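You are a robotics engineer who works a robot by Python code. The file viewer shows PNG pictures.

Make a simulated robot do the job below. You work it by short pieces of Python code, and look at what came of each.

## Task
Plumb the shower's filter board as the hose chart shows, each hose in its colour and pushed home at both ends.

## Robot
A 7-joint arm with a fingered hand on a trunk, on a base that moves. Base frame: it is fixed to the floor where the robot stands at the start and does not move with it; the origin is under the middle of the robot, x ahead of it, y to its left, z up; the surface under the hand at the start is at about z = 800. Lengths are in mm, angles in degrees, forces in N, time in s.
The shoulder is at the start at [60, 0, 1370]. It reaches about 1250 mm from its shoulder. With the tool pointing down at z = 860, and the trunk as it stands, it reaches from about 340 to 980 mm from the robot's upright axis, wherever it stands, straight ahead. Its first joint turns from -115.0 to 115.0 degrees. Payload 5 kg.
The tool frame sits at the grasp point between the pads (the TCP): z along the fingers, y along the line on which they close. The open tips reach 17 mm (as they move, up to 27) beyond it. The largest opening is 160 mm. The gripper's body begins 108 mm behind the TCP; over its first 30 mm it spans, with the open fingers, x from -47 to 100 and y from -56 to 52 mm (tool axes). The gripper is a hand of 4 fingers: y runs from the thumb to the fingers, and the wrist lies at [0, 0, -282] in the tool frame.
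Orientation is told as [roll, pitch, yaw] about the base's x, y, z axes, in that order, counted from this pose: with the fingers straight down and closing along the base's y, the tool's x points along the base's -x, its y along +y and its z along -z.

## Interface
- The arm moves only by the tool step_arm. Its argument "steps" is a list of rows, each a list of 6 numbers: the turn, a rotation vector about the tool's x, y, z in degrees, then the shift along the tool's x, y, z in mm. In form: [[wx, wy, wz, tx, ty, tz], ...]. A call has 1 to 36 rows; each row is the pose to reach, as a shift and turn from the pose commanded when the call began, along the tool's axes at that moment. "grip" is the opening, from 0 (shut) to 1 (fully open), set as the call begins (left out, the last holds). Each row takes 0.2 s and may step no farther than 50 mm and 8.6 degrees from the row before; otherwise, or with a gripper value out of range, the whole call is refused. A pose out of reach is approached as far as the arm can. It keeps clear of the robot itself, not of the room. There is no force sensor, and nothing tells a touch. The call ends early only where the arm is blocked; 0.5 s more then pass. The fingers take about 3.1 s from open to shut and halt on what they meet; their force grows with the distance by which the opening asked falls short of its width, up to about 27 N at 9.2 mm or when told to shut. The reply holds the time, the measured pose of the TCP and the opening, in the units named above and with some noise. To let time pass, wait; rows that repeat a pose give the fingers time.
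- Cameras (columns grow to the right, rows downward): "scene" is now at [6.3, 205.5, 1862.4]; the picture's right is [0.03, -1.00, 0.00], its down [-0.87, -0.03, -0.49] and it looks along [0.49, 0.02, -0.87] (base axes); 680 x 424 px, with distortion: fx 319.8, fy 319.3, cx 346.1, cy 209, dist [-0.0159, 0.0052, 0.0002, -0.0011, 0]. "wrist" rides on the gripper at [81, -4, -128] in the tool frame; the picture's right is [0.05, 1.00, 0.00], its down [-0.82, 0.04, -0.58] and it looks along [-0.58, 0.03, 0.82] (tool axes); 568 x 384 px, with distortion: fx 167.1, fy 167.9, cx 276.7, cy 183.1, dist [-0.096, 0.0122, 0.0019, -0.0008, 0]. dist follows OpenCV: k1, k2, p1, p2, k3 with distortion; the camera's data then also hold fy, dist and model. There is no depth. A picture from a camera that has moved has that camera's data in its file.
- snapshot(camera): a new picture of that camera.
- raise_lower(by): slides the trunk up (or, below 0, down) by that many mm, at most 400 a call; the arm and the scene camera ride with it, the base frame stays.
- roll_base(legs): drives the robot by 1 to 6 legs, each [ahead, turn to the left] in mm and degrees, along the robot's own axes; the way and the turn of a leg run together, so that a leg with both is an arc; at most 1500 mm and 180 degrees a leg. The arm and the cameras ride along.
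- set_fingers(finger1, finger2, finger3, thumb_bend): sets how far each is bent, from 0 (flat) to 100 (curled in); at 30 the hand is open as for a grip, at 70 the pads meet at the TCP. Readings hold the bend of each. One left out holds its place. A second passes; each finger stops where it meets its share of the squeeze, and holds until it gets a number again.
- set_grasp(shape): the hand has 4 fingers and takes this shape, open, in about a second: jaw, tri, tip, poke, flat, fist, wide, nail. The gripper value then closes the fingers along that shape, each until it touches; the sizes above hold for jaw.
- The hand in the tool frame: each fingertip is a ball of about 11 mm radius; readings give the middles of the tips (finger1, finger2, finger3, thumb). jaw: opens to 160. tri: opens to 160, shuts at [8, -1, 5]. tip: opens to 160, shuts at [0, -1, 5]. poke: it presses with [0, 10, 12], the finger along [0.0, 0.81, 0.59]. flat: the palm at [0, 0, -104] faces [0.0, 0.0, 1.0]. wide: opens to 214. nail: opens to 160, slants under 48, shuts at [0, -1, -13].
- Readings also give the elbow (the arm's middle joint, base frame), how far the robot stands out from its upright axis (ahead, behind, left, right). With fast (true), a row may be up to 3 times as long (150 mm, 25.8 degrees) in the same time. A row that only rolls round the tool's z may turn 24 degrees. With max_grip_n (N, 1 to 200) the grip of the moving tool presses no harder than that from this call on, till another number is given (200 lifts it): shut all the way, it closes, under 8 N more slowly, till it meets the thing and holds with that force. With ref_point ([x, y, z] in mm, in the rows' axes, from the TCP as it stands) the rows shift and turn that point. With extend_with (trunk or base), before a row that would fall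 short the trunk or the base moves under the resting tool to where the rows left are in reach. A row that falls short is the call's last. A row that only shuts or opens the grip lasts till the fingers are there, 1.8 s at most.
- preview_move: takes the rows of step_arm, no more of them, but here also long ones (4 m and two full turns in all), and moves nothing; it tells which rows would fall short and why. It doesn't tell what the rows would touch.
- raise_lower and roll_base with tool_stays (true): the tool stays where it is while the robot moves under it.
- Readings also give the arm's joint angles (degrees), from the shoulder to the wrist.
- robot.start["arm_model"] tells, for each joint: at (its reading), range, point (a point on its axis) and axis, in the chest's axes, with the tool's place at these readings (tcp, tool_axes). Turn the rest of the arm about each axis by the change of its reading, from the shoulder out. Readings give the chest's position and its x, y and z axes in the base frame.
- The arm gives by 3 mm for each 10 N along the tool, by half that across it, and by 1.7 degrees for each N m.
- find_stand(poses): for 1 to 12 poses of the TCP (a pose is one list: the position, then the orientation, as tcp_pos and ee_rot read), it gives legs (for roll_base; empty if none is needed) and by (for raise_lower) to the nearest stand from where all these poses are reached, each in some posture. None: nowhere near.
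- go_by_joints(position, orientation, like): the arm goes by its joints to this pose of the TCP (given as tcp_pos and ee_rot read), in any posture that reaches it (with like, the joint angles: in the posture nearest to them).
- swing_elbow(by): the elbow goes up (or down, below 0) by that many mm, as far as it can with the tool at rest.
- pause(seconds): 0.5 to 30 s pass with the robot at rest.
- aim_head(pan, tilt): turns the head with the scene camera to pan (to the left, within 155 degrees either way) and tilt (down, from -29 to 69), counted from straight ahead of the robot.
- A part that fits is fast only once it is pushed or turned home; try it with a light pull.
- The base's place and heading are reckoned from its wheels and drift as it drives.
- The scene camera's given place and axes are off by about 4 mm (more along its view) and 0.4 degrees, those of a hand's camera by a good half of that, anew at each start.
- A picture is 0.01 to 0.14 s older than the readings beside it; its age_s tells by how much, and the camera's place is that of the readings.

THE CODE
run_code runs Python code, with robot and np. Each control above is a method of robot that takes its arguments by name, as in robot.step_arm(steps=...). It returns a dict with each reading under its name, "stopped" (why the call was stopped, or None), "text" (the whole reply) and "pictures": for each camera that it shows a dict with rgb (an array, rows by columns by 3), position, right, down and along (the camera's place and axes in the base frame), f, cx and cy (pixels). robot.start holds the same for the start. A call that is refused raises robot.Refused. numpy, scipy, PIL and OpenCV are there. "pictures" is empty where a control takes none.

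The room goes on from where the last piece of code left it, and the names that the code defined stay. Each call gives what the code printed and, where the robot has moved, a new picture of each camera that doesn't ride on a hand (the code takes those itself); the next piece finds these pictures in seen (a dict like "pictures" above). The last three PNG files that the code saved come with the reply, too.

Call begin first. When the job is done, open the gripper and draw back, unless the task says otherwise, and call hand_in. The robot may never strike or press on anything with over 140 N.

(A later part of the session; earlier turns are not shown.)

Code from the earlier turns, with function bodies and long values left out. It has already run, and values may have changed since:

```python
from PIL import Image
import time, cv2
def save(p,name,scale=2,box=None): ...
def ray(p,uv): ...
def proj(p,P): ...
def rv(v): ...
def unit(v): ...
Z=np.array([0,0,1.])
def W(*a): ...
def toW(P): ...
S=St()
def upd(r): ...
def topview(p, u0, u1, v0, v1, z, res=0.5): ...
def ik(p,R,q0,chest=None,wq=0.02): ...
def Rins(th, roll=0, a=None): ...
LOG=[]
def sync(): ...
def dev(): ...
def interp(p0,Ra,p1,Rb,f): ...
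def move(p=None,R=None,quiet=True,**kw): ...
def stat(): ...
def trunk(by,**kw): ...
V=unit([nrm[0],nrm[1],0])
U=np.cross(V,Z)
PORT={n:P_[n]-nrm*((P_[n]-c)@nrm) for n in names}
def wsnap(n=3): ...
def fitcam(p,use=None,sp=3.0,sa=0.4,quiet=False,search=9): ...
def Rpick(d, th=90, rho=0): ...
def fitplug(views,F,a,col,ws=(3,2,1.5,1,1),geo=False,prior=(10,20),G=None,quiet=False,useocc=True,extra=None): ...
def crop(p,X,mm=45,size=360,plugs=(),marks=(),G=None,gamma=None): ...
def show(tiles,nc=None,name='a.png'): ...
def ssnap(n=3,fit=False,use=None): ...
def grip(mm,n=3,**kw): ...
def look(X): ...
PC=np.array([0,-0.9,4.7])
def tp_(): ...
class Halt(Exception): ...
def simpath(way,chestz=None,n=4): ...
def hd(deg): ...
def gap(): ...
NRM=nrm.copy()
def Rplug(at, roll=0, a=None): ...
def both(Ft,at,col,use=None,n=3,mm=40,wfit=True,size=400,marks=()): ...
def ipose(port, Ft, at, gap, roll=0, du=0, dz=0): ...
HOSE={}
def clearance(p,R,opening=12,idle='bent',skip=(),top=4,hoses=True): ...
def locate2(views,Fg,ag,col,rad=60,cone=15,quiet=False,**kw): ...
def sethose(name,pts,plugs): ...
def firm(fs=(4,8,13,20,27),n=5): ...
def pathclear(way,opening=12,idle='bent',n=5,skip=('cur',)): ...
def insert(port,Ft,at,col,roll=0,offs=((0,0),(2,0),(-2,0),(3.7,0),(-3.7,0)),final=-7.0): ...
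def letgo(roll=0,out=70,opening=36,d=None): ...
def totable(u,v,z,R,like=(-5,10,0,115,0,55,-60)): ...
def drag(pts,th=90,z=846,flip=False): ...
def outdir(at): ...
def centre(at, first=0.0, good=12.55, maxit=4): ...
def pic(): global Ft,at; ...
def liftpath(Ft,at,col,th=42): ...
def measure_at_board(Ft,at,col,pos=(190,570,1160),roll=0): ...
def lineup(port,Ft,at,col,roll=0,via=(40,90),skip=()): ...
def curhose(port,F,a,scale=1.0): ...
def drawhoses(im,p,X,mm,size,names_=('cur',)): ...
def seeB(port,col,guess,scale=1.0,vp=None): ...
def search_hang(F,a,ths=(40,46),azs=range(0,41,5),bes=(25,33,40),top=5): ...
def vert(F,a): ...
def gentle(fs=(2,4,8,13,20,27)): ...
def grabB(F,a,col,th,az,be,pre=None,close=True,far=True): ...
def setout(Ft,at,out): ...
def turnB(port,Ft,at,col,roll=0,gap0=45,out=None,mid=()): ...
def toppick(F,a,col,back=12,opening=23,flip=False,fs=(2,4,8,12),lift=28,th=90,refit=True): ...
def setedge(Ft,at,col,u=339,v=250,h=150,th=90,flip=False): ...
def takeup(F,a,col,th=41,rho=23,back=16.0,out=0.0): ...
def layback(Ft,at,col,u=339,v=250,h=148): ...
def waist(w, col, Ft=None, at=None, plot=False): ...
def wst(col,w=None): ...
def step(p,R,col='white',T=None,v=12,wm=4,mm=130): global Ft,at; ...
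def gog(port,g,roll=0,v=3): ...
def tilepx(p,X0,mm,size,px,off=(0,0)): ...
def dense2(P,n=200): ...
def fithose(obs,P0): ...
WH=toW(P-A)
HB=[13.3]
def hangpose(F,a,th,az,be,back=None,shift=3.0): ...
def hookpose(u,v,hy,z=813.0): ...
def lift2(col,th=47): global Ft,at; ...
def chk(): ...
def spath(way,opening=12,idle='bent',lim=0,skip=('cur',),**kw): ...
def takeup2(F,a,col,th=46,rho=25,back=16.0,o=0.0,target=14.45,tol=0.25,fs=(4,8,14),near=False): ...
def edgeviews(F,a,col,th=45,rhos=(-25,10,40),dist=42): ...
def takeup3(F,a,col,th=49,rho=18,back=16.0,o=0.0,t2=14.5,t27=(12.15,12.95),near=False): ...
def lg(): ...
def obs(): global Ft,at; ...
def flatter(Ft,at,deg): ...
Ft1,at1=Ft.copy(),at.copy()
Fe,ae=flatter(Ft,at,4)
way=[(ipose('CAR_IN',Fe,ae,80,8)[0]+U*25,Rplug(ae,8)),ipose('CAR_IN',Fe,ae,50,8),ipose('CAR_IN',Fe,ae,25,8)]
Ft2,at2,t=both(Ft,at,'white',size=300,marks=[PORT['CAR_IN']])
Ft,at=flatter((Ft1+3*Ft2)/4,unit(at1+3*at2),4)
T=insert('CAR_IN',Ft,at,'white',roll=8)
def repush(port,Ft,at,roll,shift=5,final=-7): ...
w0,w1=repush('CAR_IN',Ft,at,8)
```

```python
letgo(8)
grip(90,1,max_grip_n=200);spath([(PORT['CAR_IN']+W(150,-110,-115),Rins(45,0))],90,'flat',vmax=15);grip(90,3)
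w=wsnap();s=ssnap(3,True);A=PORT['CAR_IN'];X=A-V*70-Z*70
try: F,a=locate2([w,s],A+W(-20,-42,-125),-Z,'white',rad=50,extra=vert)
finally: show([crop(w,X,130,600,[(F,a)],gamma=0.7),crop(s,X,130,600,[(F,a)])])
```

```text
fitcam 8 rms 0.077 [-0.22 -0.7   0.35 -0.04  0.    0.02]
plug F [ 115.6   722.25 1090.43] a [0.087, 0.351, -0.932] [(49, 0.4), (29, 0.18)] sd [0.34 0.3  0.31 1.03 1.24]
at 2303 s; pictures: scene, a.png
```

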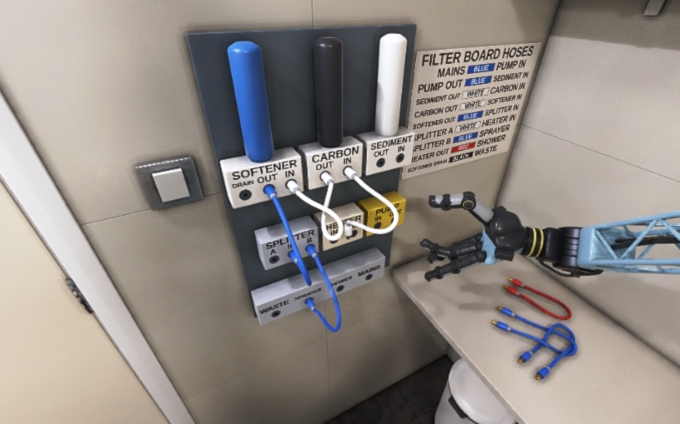

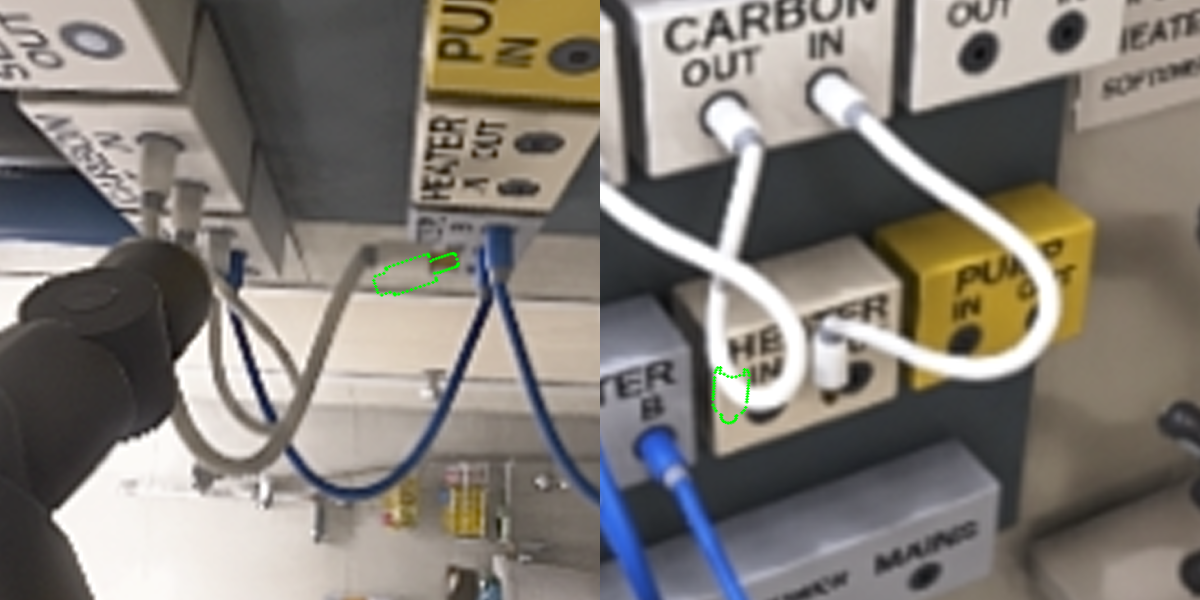

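```python
def tri2(obs):
    M=np.zeros((3,3));b=np.zeros(3)
    for p,uv in obs:
        d=ray(p,uv);Pm=np.eye(3)-np.outer(d,d);M+=Pm;b+=Pm@p['position']
    return np.linalg.solve(M,b)
J=tri2([(w,tilepx(w,X,130,600,(364,256))),(s,tilepx(s,X,130,600,(829,324),(600,0)))]);print(toW(J))
F,a=fitplug([w,s],J-32*Z,-Z,'white',extra=vert,ws=(2.5,1.5,1,1))
pw=tilepx(w,X,130,600,[(150,210),(158,300),(176,400),(200,450),(238,470),(275,445),(305,385),(335,310),(364,258)])
ps=tilepx(s,X,130,600,[(862,118),(910,168),(970,208),(1025,248),(1050,300),(1030,352),(980,370),(920,358),(870,335),(829,324)],(600,0))
P=fithose([(w,pw),(s,ps)],[A+W(*x) for x in WH[:-1]]+[F-32*a]);print(toW(P).round())
sethose('cur',P,[(A,V)])
show([crop(w,X,130,500,[(F,a)],gamma=0.7),crop(s,X,130,500,[(F,a)])])
print(search_hang(F,a,ths=(40,46,52),azs=range(-10,31,5),bes=(25,33),top=8))
```

```text
[ 161.72  712.32 1125.08]
plug F [ 162.49  711.9  1094.74] a [0.0, -0.012, -1.0] [(56, 0.15), (55, 0.15)] sd [0.18 0.16 0.16 0.66 0.55]
hose rms 0.38 len 262.0
[[ 182.  723. 1220.]
 [ 191.  684. 1209.]
 [ 206.  657. 1199.]
 [ 215.  629. 1187.]
 [ 197.  610. 1169.]
 [ 176.  631. 1154.]
 [ 169.  670. 1140.]
 [ 162.  712. 1127.]]
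(52, 0, 33, [('th/row1', 7), ('th/cur', 8), ('f3/cur', 10)], [('f3/cur', 10), ('th/row1', 10)])
(52, 0, 25, [('f3/cur', 5), ('th/row1', 6), ('th/row2', 9)], [('f3/cur', 5), ('th/row1', 8)])
(52, -5, 33, [('th/row1', 5), ('th/cur', 8), ('th/row2', 13)], [('th/row1', 8), ('f3/cur', 15)])
(52, 5, 33, [('palm/cur', 5), ('f3/cur', 6), ('th/cur', 8)], [('palm/cur', 5), ('f3/cur', 6)])
(52, -10, 33, [('th/row1', 3), ('th/cur', 8), ('palm/row1', 8)], [('th/row1', 5), ('palm/row1', 8)])
(52, -5, 25, [('th/row1', 2), ('palm/row1', 8), ('th/row2', 9)], [('th/row1', 4), ('palm/row1', 8)])
(46, -5, 33, [('th/row1', 3), ('f3/cur', 6), ('palm/cur', 7)], [('f3/cur', 6), ('th/row1', 6)])
(46, -10, 33, [('th/row1', 1), ('th/cur', 8), ('f3/cur', 10)], [('th/row1', 4), ('f3/cur', 10)])
(52, 0, 33)
at 2303 s; pictures: a.png
```

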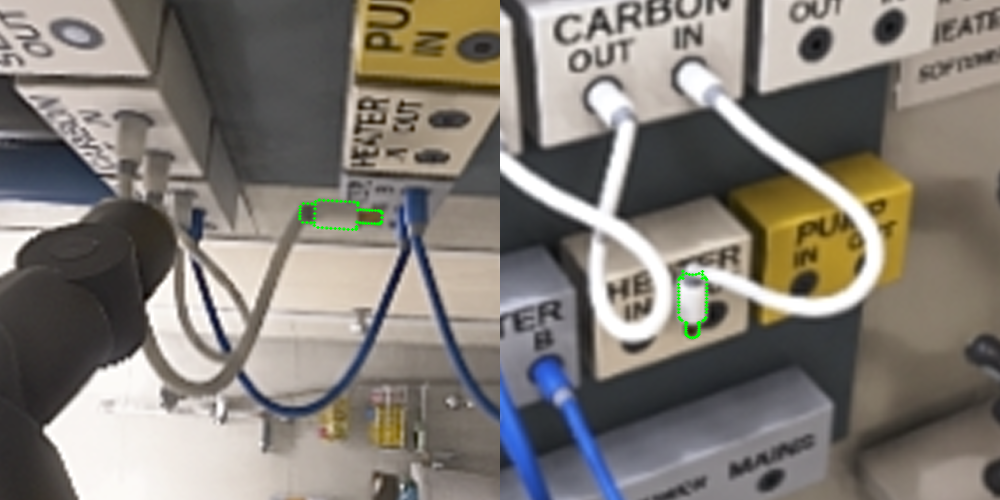

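```python
HB[0]=14.5
p,R,_,_=hangpose(F,a,51,0,32)
Ft,at=grabB(F,a,'white',51,0,32,pre=(p+U*130-V*15,R))
print(wst('white')[0]);Image.open('a.png').save('b.png')
Ft=setout(Ft,at,0);Ft[1]=1.0
p1=S.cp+W(55,-8,15)
pe,Re=ipose('SED_OUT',Ft,at,45,0)
pm,Rm=interp(p1,S.cR,pe,Re,0.5)
mid=[(p1,S.cR),(pm+W(5,-5,0),Rm)]
simpath(mid+[(pe,Re)])
Ft,at=turnB('SED_OUT',Ft,at,'white',out=0,mid=mid)
print(wst('white')[0])
```

```text
path ('th/row1', 6)
fitcam 7 rms 0.081 [-0.11 -0.64  0.32 -0.03 -0.01  0.02]
plug F [ 162.22  711.36 1094.72] a [-0.001, 0.003, -1.0] [(64, 0.19), (57, 0.22)] sd [0.16 0.09 0.14 0.39 0.55]
moved [2.37 0.26 0.03] dev [ 0.47 -1.6  -1.04]
open [11.2, 11.1, 11.2, 11.1, 11.1, 11.0]
t 2323.9 F [15.1  1.7 18.1] th 30.3 skew 2.5 tip [278.7 138.7] rear [275.5 179.3] gap 10.7
back 19.2
14.1
[ 221.  704. 1126.] [-23.  27.  18.  87.  50.  81. 120.] 0.0 elb [ 238.  217. 1414.] wr [ 440.  610. 1276.]
[ 247.  690. 1173.] [-16.  17.  19. 103.  73.  69.  85.] 0.0 elb [ 199.  144. 1454.] wr [ 431.  497. 1264.]
[ 264.  686. 1220.] [-13.  15.  19. 115. 102.  72.  47.] 0.0 elb [ 185.  125. 1462.] wr [ 406.  443. 1209.]
path ('th/row1', 1) home [('f2/row1', 5), ('th/row1', 7), ('f1/row2', 12)]
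t 2329.8 ports 8 5 xw [ 1.31  0.33 -0.3  -0.14 -0.36  0.02] F [10.2  1.8 20.5] th 24.6 skew 4.7 back 18.7 out -2.7 open 11.0
t 2331.6 ports 7 3 xw [ 0.39  0.2  -0.18  0.    0.01 -0.09] F [10.6  2.1 20.7] th 24.5 skew 5.0 back 19.2 out -3.0 open 11.0
14.1
at 2332 s; pictures: scene, b.png, a.png
```

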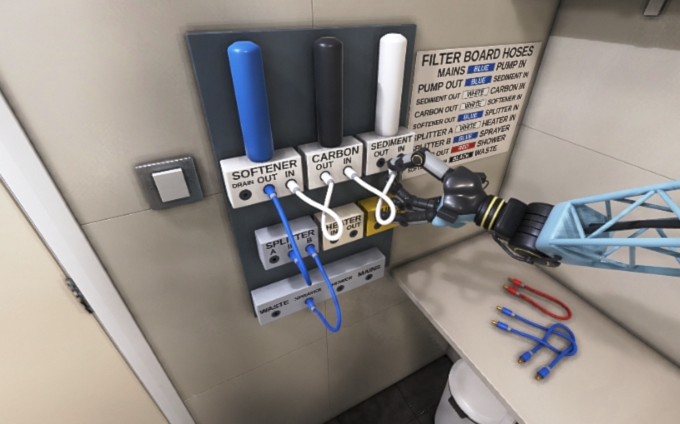

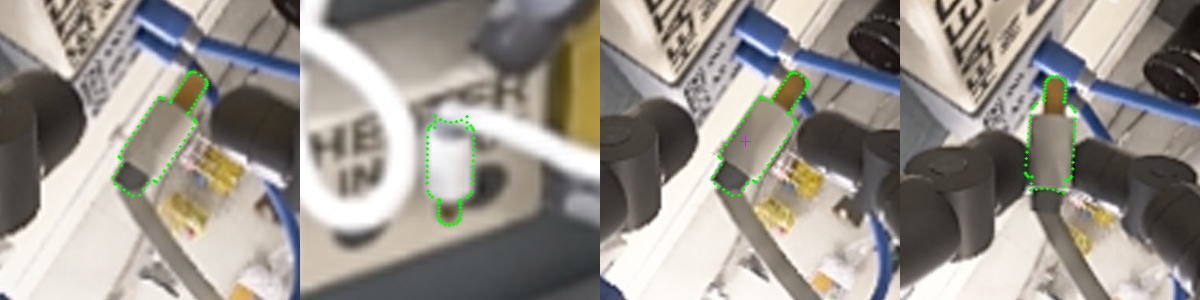

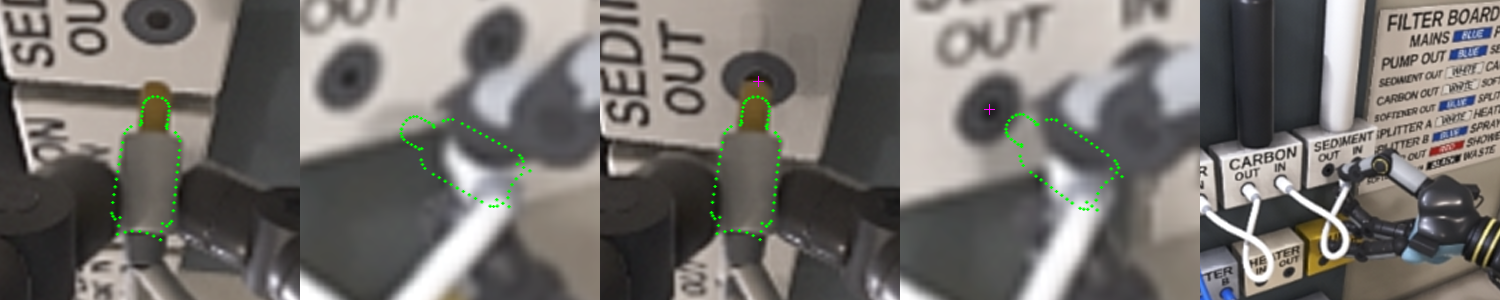

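```python
def guess(th,back,out=0,y=1.5,skew=0):
    a=np.array([np.sin(np.radians(th))*np.cos(np.radians(skew)),np.sin(np.radians(skew)),np.cos(np.radians(th))*np.cos(np.radians(skew))])
    return PC+back*a+out*outdir(a)+np.array([0,y,0]),a
Ft,at=guess(51,18,-2,1.5,3)
spath([(S.cp-V*15,None),ipose('SED_OUT',Ft,at,45,0)],vmax=7,wmax=3,hold=3);chk()
Ft1,at1,T=both(Ft,at,'white',size=300)
Ft1,at1,T=both(Ft1,at1,'white',size=300)
show(T)
```

```text
t 2335.1 ports 7 3 xw [ 0.16 -0.16 -0.27 -0.05 -0.02  0.  ] F [15.2  1.6 13.2] th 54.7 skew 0.1 back 17.3 out -1.8 open 11.0
t 2335.1 ports 7 3 xw [ 0.16 -0.17 -0.25 -0.05 -0.02  0.01] F [15.2  1.5 13.3] th 55.4 skew -0.1 back 17.4 out -1.6 open 11.0
at 2335 s; pictures: scene, a.png
```

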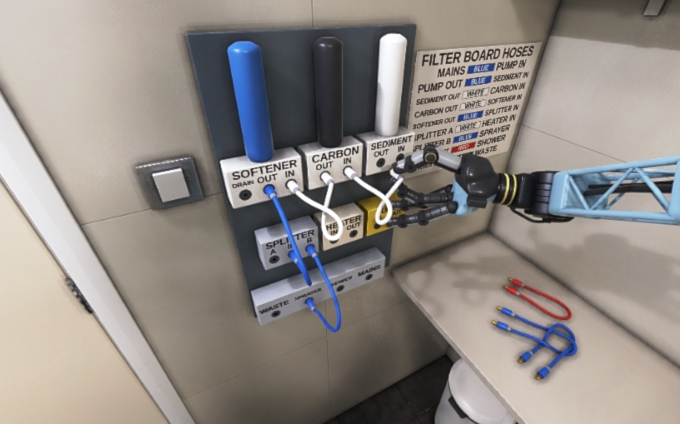

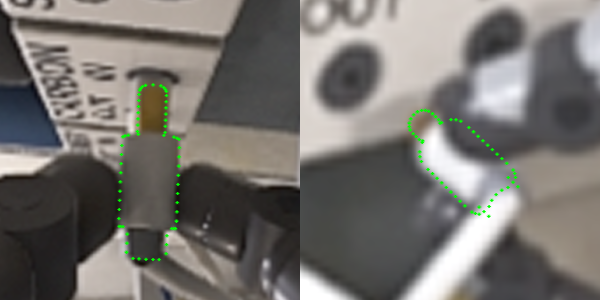

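```python
print(clearance(*ipose('SED_OUT',Ft1,at1,-2,0),skip=('cur',),top=4))
spath([ipose('SED_OUT',Ft1,at1,25,0)],vmax=6,wmax=3,hold=3);chk()
Ft2,at2,t=both(Ft1,at1,'white',size=260,marks=[PORT['SED_OUT']])
if np.linalg.norm(Ft2-Ft1)>2: show(t);raise Halt('differs')
Ft,at=(Ft1+Ft2)/2,unit(at1+at2)
T=insert('SED_OUT',Ft,at,'white')
for g in (3.5,-5,0.0):
    print(g,gog('SED_OUT',g),S.open);T.append(crop(wsnap(3),S.cp+S.cR@Ft,25,260,gamma=0.6))
show(t+T,4)
```

```text
[('th/row1', 3), ('f2/row1', 4), ('f1/row2', 12), ('th/cans', 18)]
t 2337.0 ports 6 2 xw [ 0.01  0.71  0.13 -0.06 -0.07  0.  ] F [13.8  1.4 13.7] th 54.2 skew 0.9 back 16.6 out -0.8 open 11.0
try (0, 0) [2.3 1.1 2.1]
lag [2.1 3.6 3.5 3.8 3.3 4.6 5.8] rot [0.1  0.12 0.24] open 11.5
pull lag -2.1
3.5 -3.8 11.1
-5 4.5 11.3
0.0 0.0 11.2
at 2353 s; pictures: scene, a.png
```

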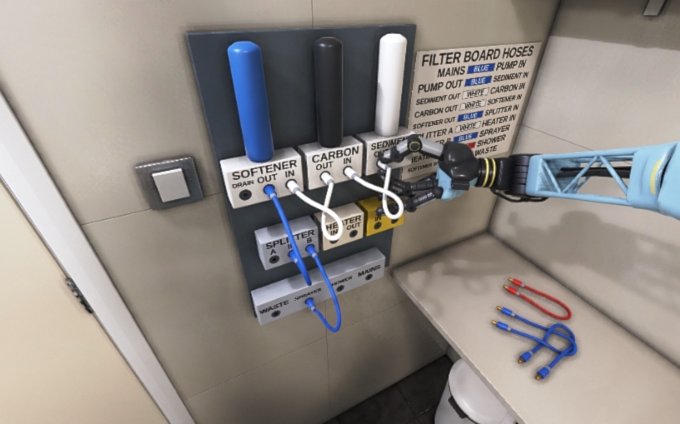

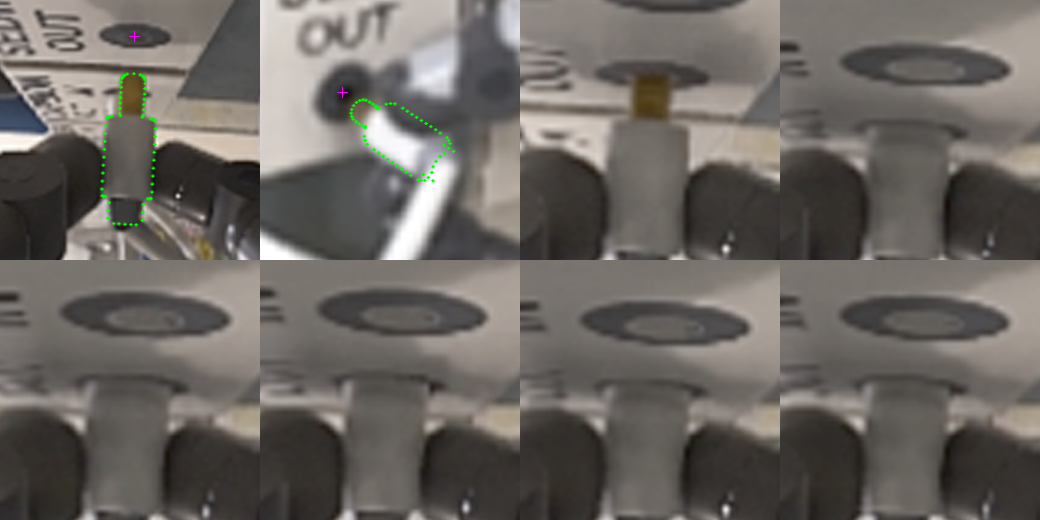

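```python
letgo(0)
A,B=PORT['CAR_IN'],PORT['SED_OUT']
P=[A-32*V]+[W(u,v,z) for u,v,z in [(200,686,1211),(222,656,1200),(228,634,1179),(213,642,1159),(216,672,1169),(230,696,1189)]]+[B-32*V]
sethose('white2',P,[(A,V),(B,V)]);HOSE.pop('cur',None)
CAM=np.array([81,-4,-128.])
def campose(c,R): return c-R@CAM,R
R=Rins(80,65)
way=[(W(330,640,1290),Rins(65,30)),campose(W(280,735,1385),R),campose(W(160,735,1385),R)]
grip(100,1,max_grip_n=200);simpath(way);print(pathclear(way,100,'flat'))
for p,R_ in way: print(toW(p).round(),clearance(p,R_,100,'flat',top=3))
```

```text
[ 330.  640. 1290.] [-9. 25. 23. 73. 53. 96. 66.] 0.0 elb [ 262.  160. 1426.] wr [ 551.  521. 1418.]
[ 224.  677. 1256.] [-29.  21.  22.  67.  19.  91.  74.] 0.0 elb [ 184.  198. 1441.] wr [ 342.  628. 1508.]
[ 104.  677. 1256.] [-37.  16.  23.  75.  20.  85.  81.] 0.0 elb [ 136.  176. 1460.] wr [ 222.  628. 1508.]
('f1/white2', -1)
[ 330.  640. 1290.] [('wrist/shelf', 36), ('f2/row1', 102), ('th/cans', 105)]
[ 224.  677. 1256.] [('cam/cans', 2), ('f2/white2', 30), ('f1/row1', 39)]
[ 104.  677. 1256.] [('f3/white2', 0), ('cam/cans', 2), ('f1/white2', 10)]
at 2359 s; pictures: scene
```

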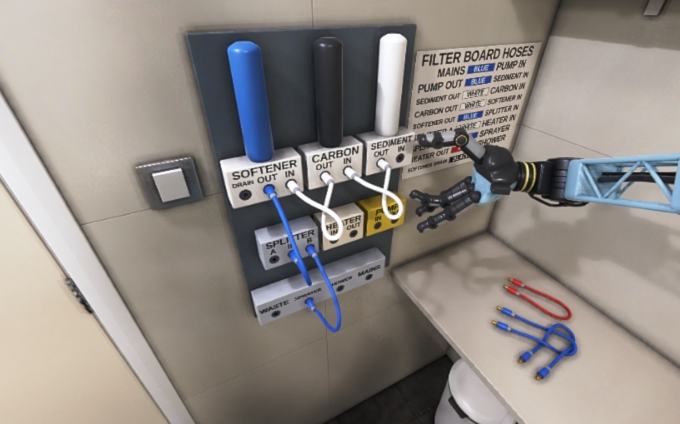

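```python
R=Rins(80,75);T=[]
spath([(W(320,640,1290),Rins(65,35)),campose(W(230,724,1395),R)],100,'flat',wmax=5,hold=3);w1=wsnap(5);stat()
spath([campose(W(110,724,1395),R)],100,'flat',hold=3);w2=wsnap(5);stat()
def plugtile(w,port,size=260,mm=24,gamma=0.7):
    # rectified side view: columns along V, plug pointing up
    C=PORT[port]-NRM*12;vw=unit(C-w['position']);e=unit(np.cross(NRM,vw));g=np.linspace(-mm,mm,size)
    P=C-g[:,None,None]*NRM+g[None,:,None]*e
    uv=proj(w,P.reshape(-1,3)).reshape(size,size,2).astype(np.float32)
    im=cv2.remap((255*(w['rgb']/255.)**gamma).astype(np.uint8),uv[...,0],uv[...,1],cv2.INTER_CUBIC)
    cv2.putText(im,port,(4,size-6),0,0.5,(255,0,255),1);return im
show([plugtile(w2,n) for n in('SOF_OUT','SOF_IN','CAR_OUT')]+[plugtile(w1,n) for n in('CAR_OUT','CAR_IN','SED_OUT')],3)
```

```text
t 2364.0 cmdW [ 197.6   666.46 1258.62] dev [-2.01 -0.47 -0.42] [-0.15  0.18  0.1 ] q [-28.  17.  31.  72.   8.  87.  79.] elbW [ 160.  176. 1454.] chest 990.0 open 96.6
t 2365.9 cmdW [  77.6   666.46 1258.62] dev [-0.07 -0.4  -1.22] [-0.05  0.08 -0.02] q [-28.  15.  43.  77.   5.  82.  90.] elbW [ 138.  157. 1466.] chest 990.2 open 96.6
at 2366 s; pictures: scene, a.png
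```

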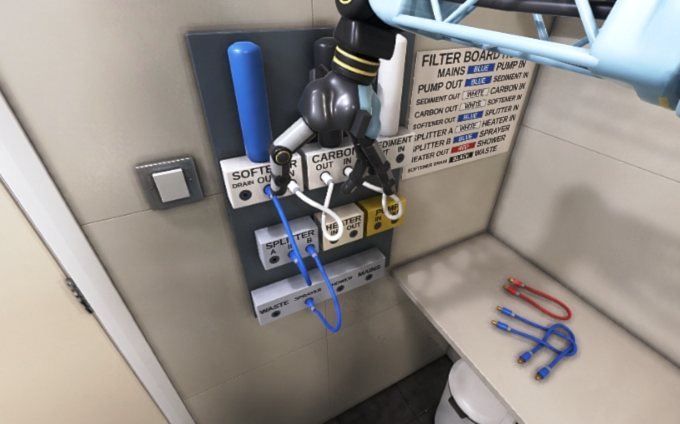

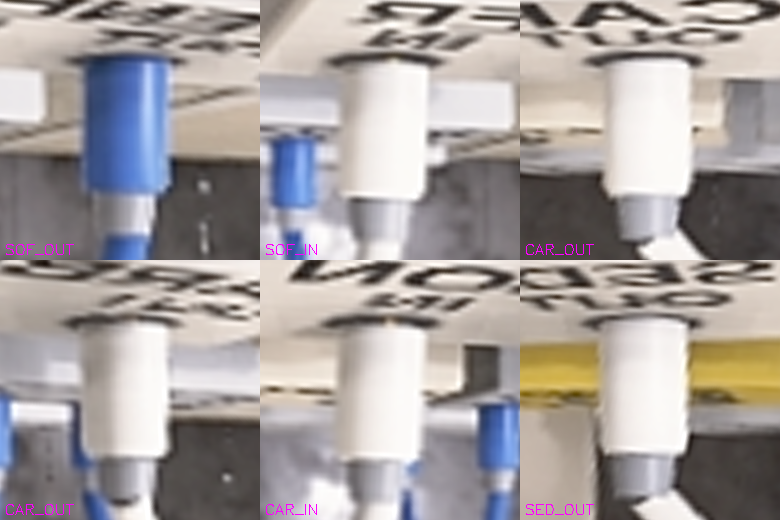

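```python
spath([campose(W(230,680,1420),R),(W(330,520,1250),Rins(70,60))],100,'flat',wmax=5)
totable(450,30,1000,Rpick(hd(80)),like=(15,5,0,125,0,50,0));stat()
T=[]
for pan,tilt in ((90,62),(150,62),(-120,62),(-60,65)):
    upd(robot.aim_head(pan=pan,tilt=tilt));T.append(ssnap(1)['rgb'])
show(T,2);print(S.r['stands out'],S.r['robot x, y, heading'],np.degrees(np.arctan2(U[1],U[0])))
```

```text
t 2372.4 cmdW [ 450.   30. 1000.] dev [ 0.16  0.16 -0.7 ] [ 0.1  -0.02 -0.04] q [ 20.  -7.   0. 129.   0.  58.  11.] elbW [  39.   20. 1490.] chest 989.7 open 96.7
[572.0, 310.0, 350.0, 350.0] [1.7, 1.3, -0.2] -20.857909566048615
at 2381 s; pictures: scene, a.png
```

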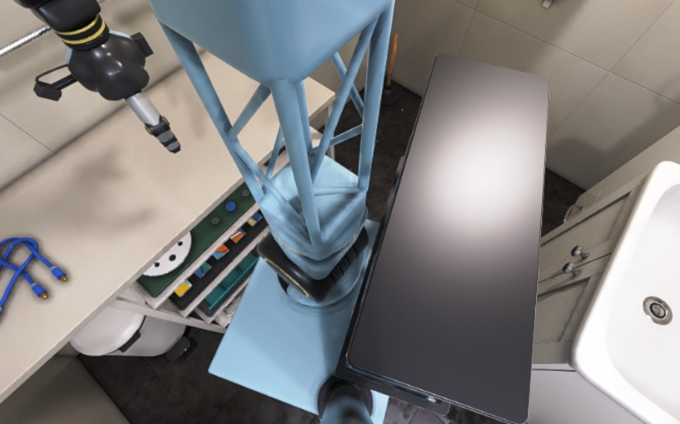

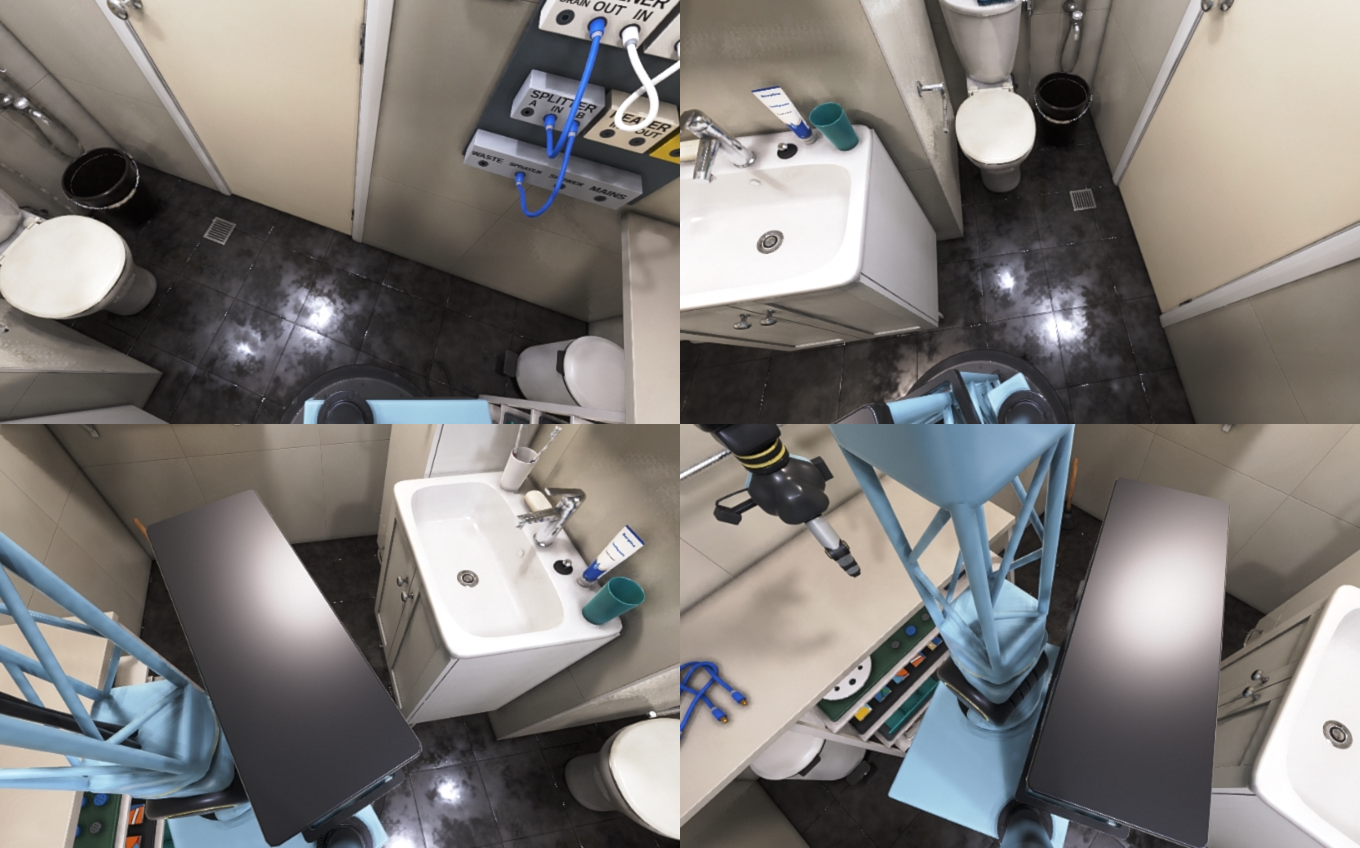

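```python
grip(40,4,max_grip_n=200)
spath([(W(400,60,1020),Rpick(hd(10)))],wmax=7)
def drive(legs):
    r=upd(robot.roll_base(legs=legs));sync()
    x,y,h=S.r['robot x, y, heading'];print('base',toW([x,y,0])[:2].round(1),round(h+20.858,1),[l for l in r['text'].split('\n') if 'bump' in l or 'short' in l or 'stop' in l])
    return r
drive([[0,-65]])
upd(robot.aim_head(pan=150,tilt=62));save(ssnap(1),'a.png',1)
drive([[-420,0]])
drive([[0,44]])
look(W(250,300,0));stat()
```

```text
Traceback (most recent call last):
  File "code189", line 2, in <module>
    spath([(W(400,60,1020),Rpick(hd(10)))],wmax=7)
    ~~~~~^^^^^^^^^^^^^^^^^^^^^^^^^^^^^^^^^^^^^^^^^
  File "code150", line 10, in spath
    return path(way,**kw)
  File "code12", line 31, in path
    if not send(poses[:m],**kw): return False
           ~~~~^^^^^^^^^^^^^^^^
  File "code32", line 6, in send
    if 'every row is in reach' not in pv['text']: raise Halt(pv['text'].split('\n')[0][:300])
                                                  ^^^^^^^^^^^^^^^^^^^^^^^^^^^^^^^^^^^^^^^^^^^
Halt: would fall short: row 9, 10, 11, 12, 13, 14, 15 (row 9: the arm would meet the robot's body; short by 8.0 mm and 9.0 degrees; another posture of the arm reaches the last pose; with extend_with the robot looks for a place from which the rows are in reach)
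at 2384 s; pictures: scene
```

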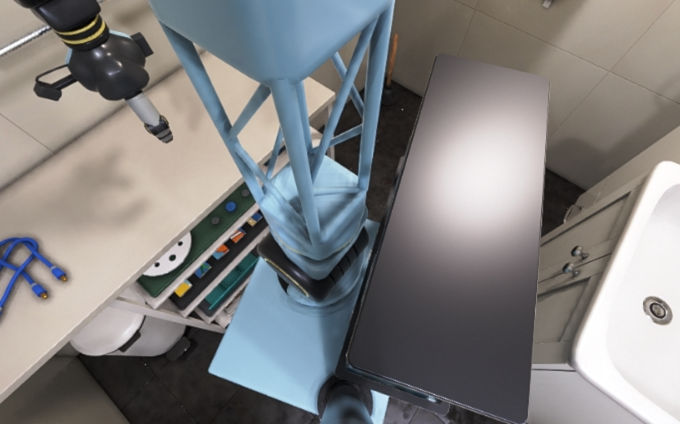

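```python
def drive(legs):
    r=upd(robot.roll_base(legs=legs));sync()
    x,y,h=S.r['robot x, y, heading'];print('base',toW([x,y,0])[:2].round(1),round(h+20.858,1),[l for l in r['text'].split('\n') if 'bump' in l or 'short' in l or 'stop' in l])
    return r
r=drive([[0,-65]])
if r.get('stopped'): raise Halt('stopped')
r=drive([[-420,0]])
if r.get('stopped'): raise Halt('stopped')
drive([[0,44]])
look(W(250,400,400));stat()
```

```text
base [-2.3  2.6] -44.3 []
base [-296.1  291.3] -44.1 []
base [-295.2  293.2] 0.5 []
t 2394.3 cmdW [ 136.4   162.73 1000.5 ] dev [-0.23 -0.52  0.  ] [-0.  -0.  -0.1] q [ 20.  -7.   0. 129.   0.  58.  11.] elbW [-252.  297. 1491.] chest 988.7 open 40.9
at 2394 s; pictures: scene
```

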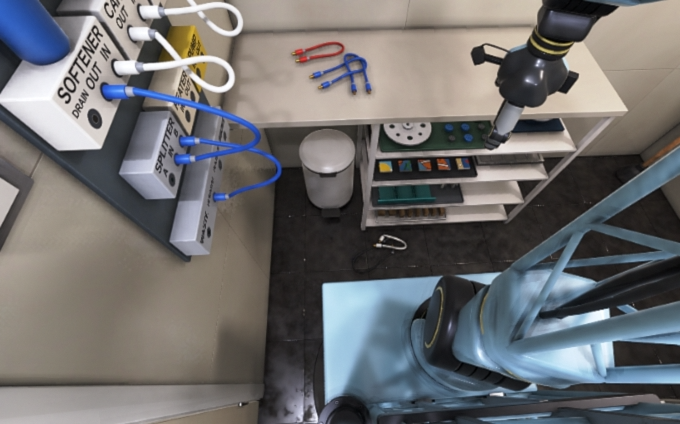

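```python
s=ssnap(4);s2,x,n=fitcam(s,sp=15,sa=1.0,search=14);print(x,n)
show([topview(s,100,500,50,550,5,0.7),topview(s,300,800,-100,800,800,1.26*1.0)[:,:714]][:1])
for cz in (650,750,850):
    ch=np.array(S.r['chest position'],float);ch[2]=cz
    for tgt in [(240,280,250),(285,280,100),(285,280,0)]:
        q,e,el,wr=ik(W(*tgt),Rpick(hd(180)),np.array([0,80,0,80,0,20,-90.]),ch);print(cz,tgt,q.round(),round(e,1),el.round(),wr.round())
```

```text
fitcam 7 rms 0.135 [-0.13 -0.82 -1.6  -0.32  0.14  0.01]
[-0.13 -0.82 -1.6  -0.32  0.14  0.01] 7
650 (240, 280, 250) [  2.  43.   0. 129.  -0.   7. -91.] 0.0 [138. 282. 983.] [240. 280. 532.]
650 (285, 280, 100) [  2.  63.   0. 116.  -1.   2. -91.] 0.0 [227. 281. 841.] [285. 280. 382.]
650 (285, 280, 0) [  2.  74.  -0. 108.  -1.  -2. -91.] 0.0 [256. 281. 744.] [285. 280. 282.]
750 (240, 280, 250) [  2.  56.  -0. 125.  -1.  -1. -91.] 0.0 [202. 281. 993.] [240. 280. 532.]
750 (285, 280, 100) [  2.  74.  -0. 108.  -1.  -2. -91.] 0.0 [256. 281. 844.] [285. 280. 382.]
750 (285, 280, 0) [  2.  86.  -0.  97.  -1.  -3. -91.] 0.0 [265. 281. 744.] [285. 280. 282.]
850 (240, 280, 250) [  2.  68.  -0. 118.  -1.  -6. -91.] 0.0 [244. 281. 995.] [240. 280. 532.]
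850 (285, 280, 100) [  2.  86.  -0.  97.  -1.  -3. -91.] 0.0 [265. 281. 844.] [285. 280. 382.]
850 (285, 280, 0) [  2.  97.  -0.  84.  -1.  -1. -91.] 0.0 [254. 281. 744.] [285. 280. 282.]
at 2394 s; pictures: a.png
```

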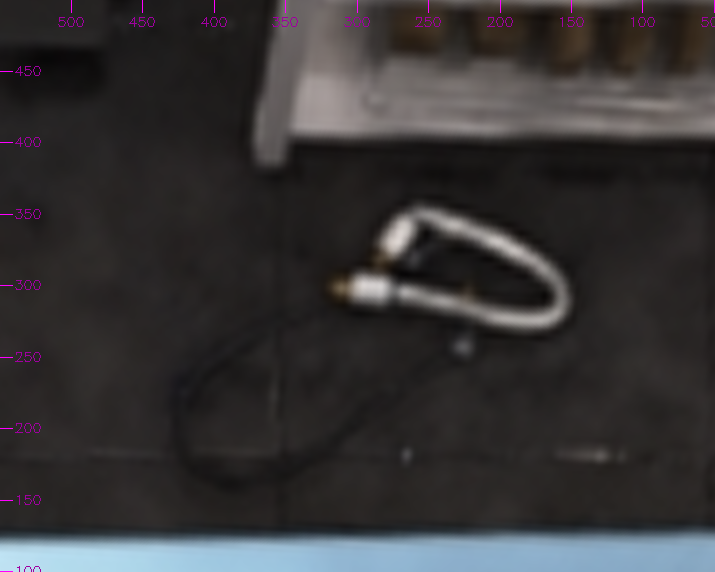

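```python
drive([[-90,0]])
trunk(-240);sync();LOG.clear()
R=Rpick(hd(90))
way=[(W(150,270,650),R),(W(200,270,400),R),(W(235,270,130),R)]
simpath(way)
grip(160,1,max_grip_n=200)
for p,R_ in way:
    spath([(p,R_)],160,'flat',vmax=35);stat()
look(W(250,280,0))
w=wsnap(4);s=ssnap()
g=lambda im,k=0.55:(255*(im/255.)**k).astype(np.uint8)
show([g(topview(w,130,420,120,460,6,0.4))])
```

```text
base [-383.8  288.2] 0.9 []
[150. 270. 650.] [  5.   9.   2. 127.  -0.  44.  -2.] 0.0 elb [-199.  283. 1235.] wr [150. 270. 932.]
[200. 270. 400.] [  4.  39.   1. 124.  -3.  17.   0.] 0.0 elb [  25.  271. 1110.] wr [200. 270. 682.]
[235. 270. 130.] [  3.  71.   0. 105.  -4.   4.   1.] 0.0 elb [163. 271. 869.] wr [235. 270. 412.]
t 2403.5 cmdW [150. 270. 650.] dev [ 0.84 -0.53  0.9 ] [ 0.2   0.2  -0.04] q [ 11.  10.   8. 127.  -2.  44.  -1.] elbW [-195.  275. 1234.] chest 750.0 open 160.0
t 2406.0 cmdW [200. 270. 400.] dev [ 0.19 -0.57 -0.4 ] [ 0.3   0.2  -0.04] q [  6.  39.   4. 124.  -7.  17.   4.] elbW [  25.  259. 1110.] chest 750.0 open 160.0
t 2408.5 cmdW [235. 270. 130.] dev [-0.12 -1.47  0.  ] [ 0.3   0.2  -0.04] q [  4.  71.   1. 105.  -7.   4.   4.] elbW [164. 267. 870.] chest 750.0 open 160.0
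at 2410 s; pictures: scene, a.png
```

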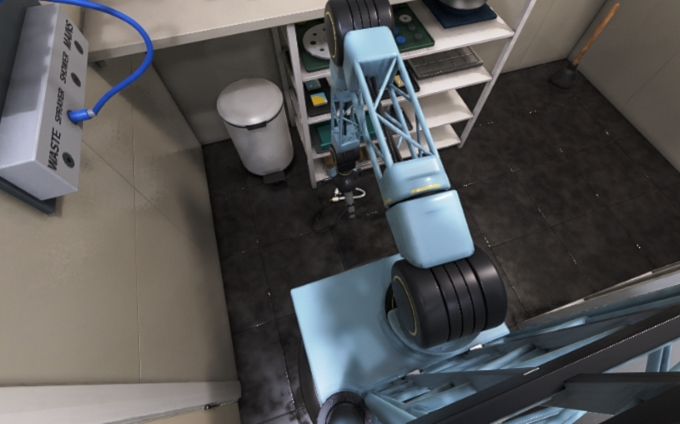

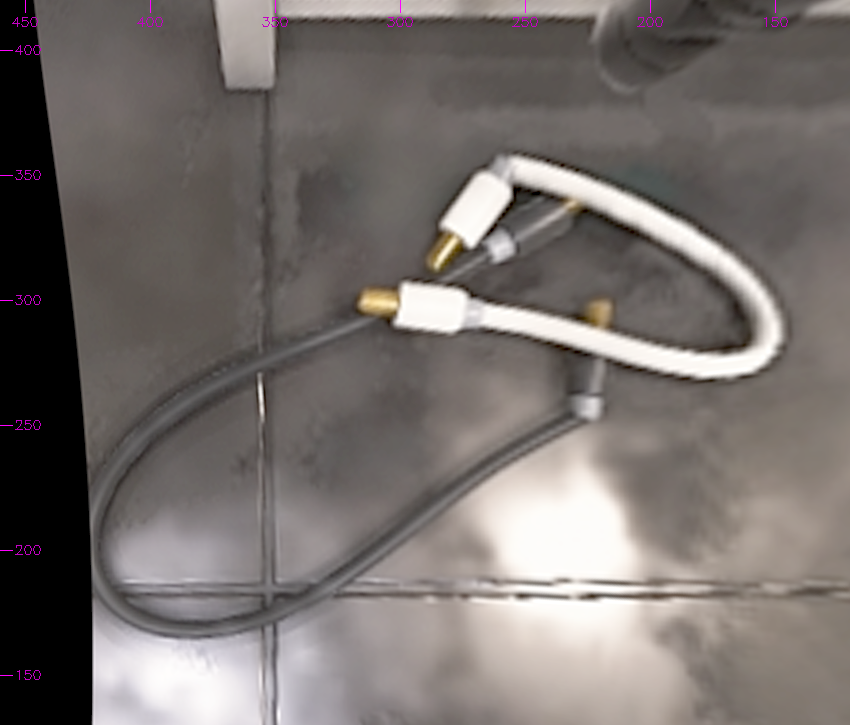

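```python
upd(robot.set_grasp(shape='nail'))
R=Rpick(hd(180));spath([(W(200,420,70),R)],160,'flat',wmax=7,hold=3);grip(70,6);stat()
w=wsnap(4)
show([g(topview(w,120,300,330,500,4,0.25))])
```

```text
t 2417.6 cmdW [200. 420.  70.] dev [0.16 0.31 0.2 ] [ 0.1  -0.   -0.04] q [-14.  78.  -0. 102. -43.  -0. -33.] elbW [158. 411. 815.] chest 750.0 open 70.1
at 2418 s; pictures: scene, a.png
```

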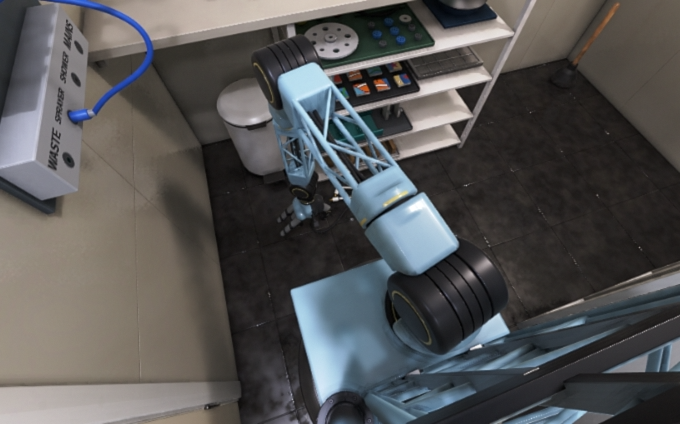

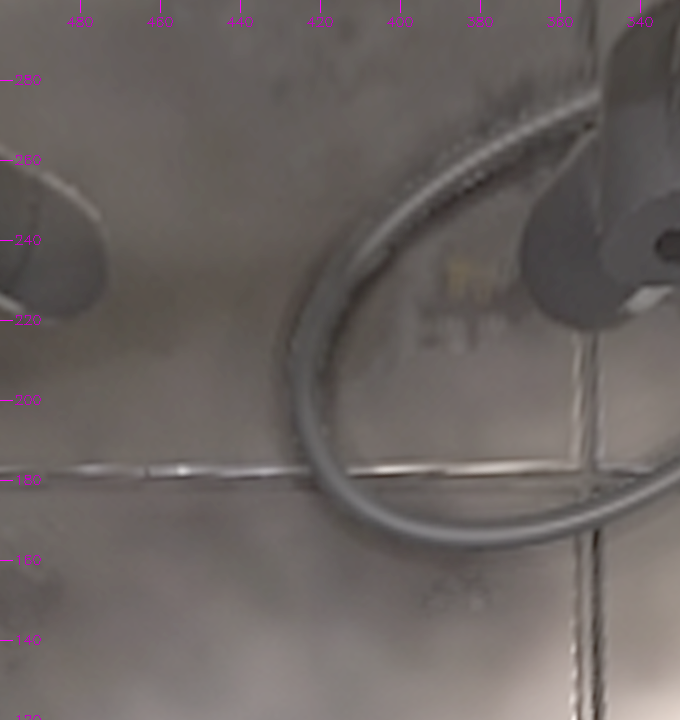

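```python
def naildown(u,v,R,z0=0.0,opening=20):
    grip(opening,8,max_grip_n=200)
    spath([(W(u,v,z0+25),R)],opening,'flat',lim=-5,vmax=10,hold=3);b=dev()[0][2]
    for z in (8,3,0.5,-1.2,-2.6,-4):
        move(W(u,v,z0+z),R,vmax=4,hold=3);l=dev()[0][2]-b;print(z,round(l,1),end=' ; ')
        if l>1.2 and z<2: break
    print()
naildown(205,425,R)
grip(0,8,max_grip_n=5);print(tp_());firm((10,20),3)
move(S.cp+Z*20,None,vmax=6)
w=wsnap(3);print(tp_());show([crop(w,S.cp,70,500,gamma=0.55),g(cv2.resize(w['rgb'],(740,500)))[:,120:620]])
```

```text
8 -0.5 ; 3 -0.6 ; 0.5 1.2 ; 
[30.3, 111.3, -4.1] [-0.1, 9.6, -11.0] [-30.2, 109.9, -2.6] [0.0, -13.6, -13.2] open 0.0 bend [13.0, 74.0, 15.0, 84.0]
open [0.0, 0.0]
[30.2, 96.3, 4.1] [-0.1, 9.6, -11.0] [-29.4, 94.4, 4.0] [0.2, -13.2, -12.8] open 0.0 bend [26.0, 74.0, 27.0, 84.0]
at 2434 s; pictures: scene, a.png
```

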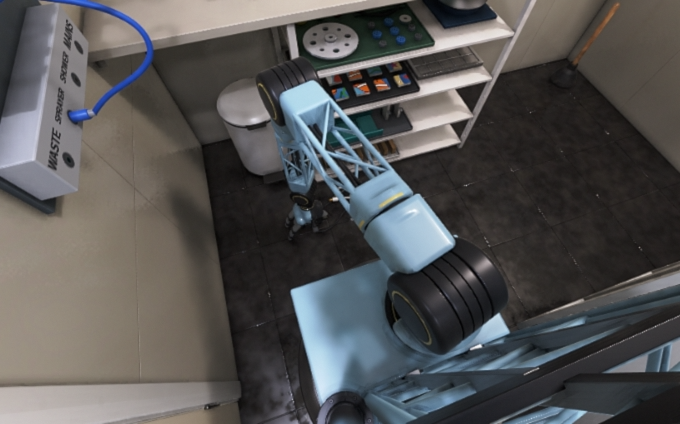

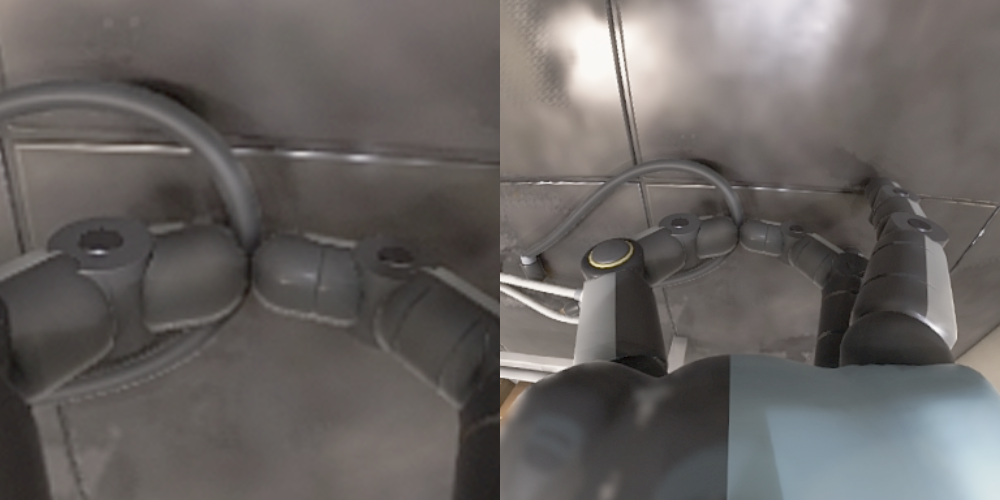

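```python
spath([(W(170,480,30),R),(W(140,545,40),R)],12,'bent',vmax=10)
w=wsnap(3);s=ssnap(3);print(tp_());stat()
show([g(cv2.resize(w['rgb'],(740,500))),g(crop(s,W(230,380,0),300,500))])
```

```text
[29.5, 93.5, 4.7] [-0.1, 9.6, -11.0] [-29.4, 94.4, 4.0] [0.2, -13.2, -12.8] open 0.0 bend [27.0, 74.0, 27.0, 84.0]
t 2439.9 cmdW [140. 545.  40.] dev [ 0.95 -0.75 -0.7 ] [ 0.1  -0.1  -0.04] q [-28.  81.   1. 101.  19.  -2. -80.] elbW [118. 525. 782.] chest 746.3 open 0.0
at 2440 s; pictures: scene, a.png
```

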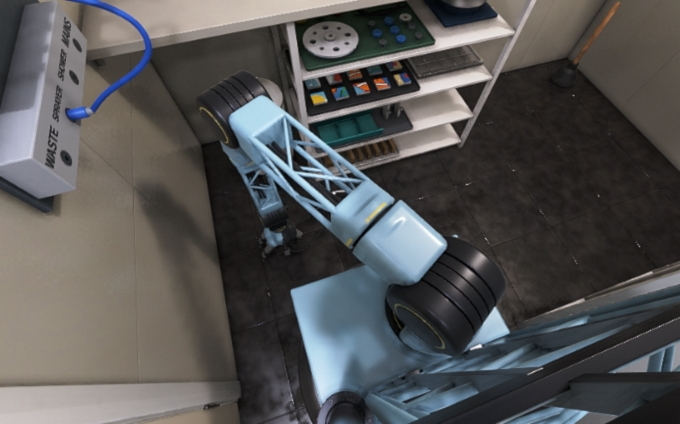

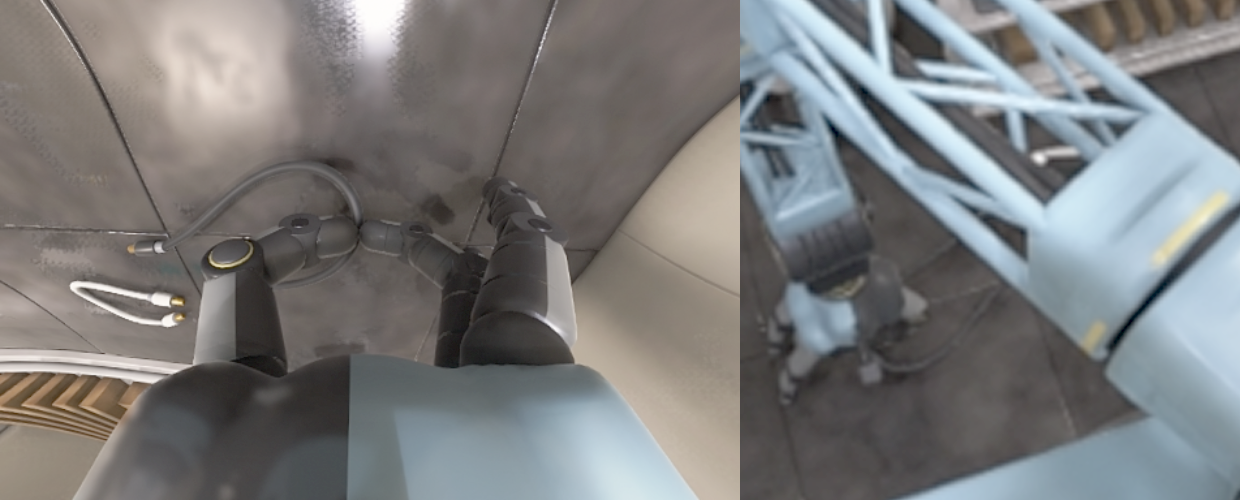

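```python
grip(0,3,max_grip_n=27)
way=[(W(120,450,110),R),(W(120,330,230),R),(W(130,300,420),Rpick(hd(150)))]
simpath(way)
spath(way,vmax=15,wmax=4,hold=3);print(tp_());stat()
look(S.cp-Z*80);w=wsnap(3);s=ssnap(3)
show([g(cv2.resize(w['rgb'],(740,500))),g(crop(s,S.cp-Z*60,250,500))])
```

```text
[120. 450. 110.] [-17.  73.   2. 115.  13.  -8. -84.] 0.0 elb [142. 443. 854.] wr [120. 450. 392.]
[120. 330. 230.] [ -4.  58.   1. 128.   5.  -5. -91.] 0.0 elb [121. 326. 975.] wr [120. 330. 512.]
[130. 300. 420.] [ -5.  33.  -5. 134.  12.  13. -70.] 0.0 elb [ -16.  317. 1141.] wr [130. 300. 702.]
[29.5, 93.5, 4.7] [-0.1, 9.6, -11.0] [-29.4, 94.4, 4.0] [0.2, -13.2, -12.8] open 0.0 bend [27.0, 74.0, 27.0, 84.0]
t 2448.9 cmdW [130. 300. 420.] dev [ 0.01 -0.59 -0.4 ] [-0.05 -0.09  0.06] q [ -9.  34.  -9. 134.  23.  13. -81.] elbW [ -15.  331. 1139.] chest 750.0 open 0.0
at 2451 s; pictures: scene, a.png
```

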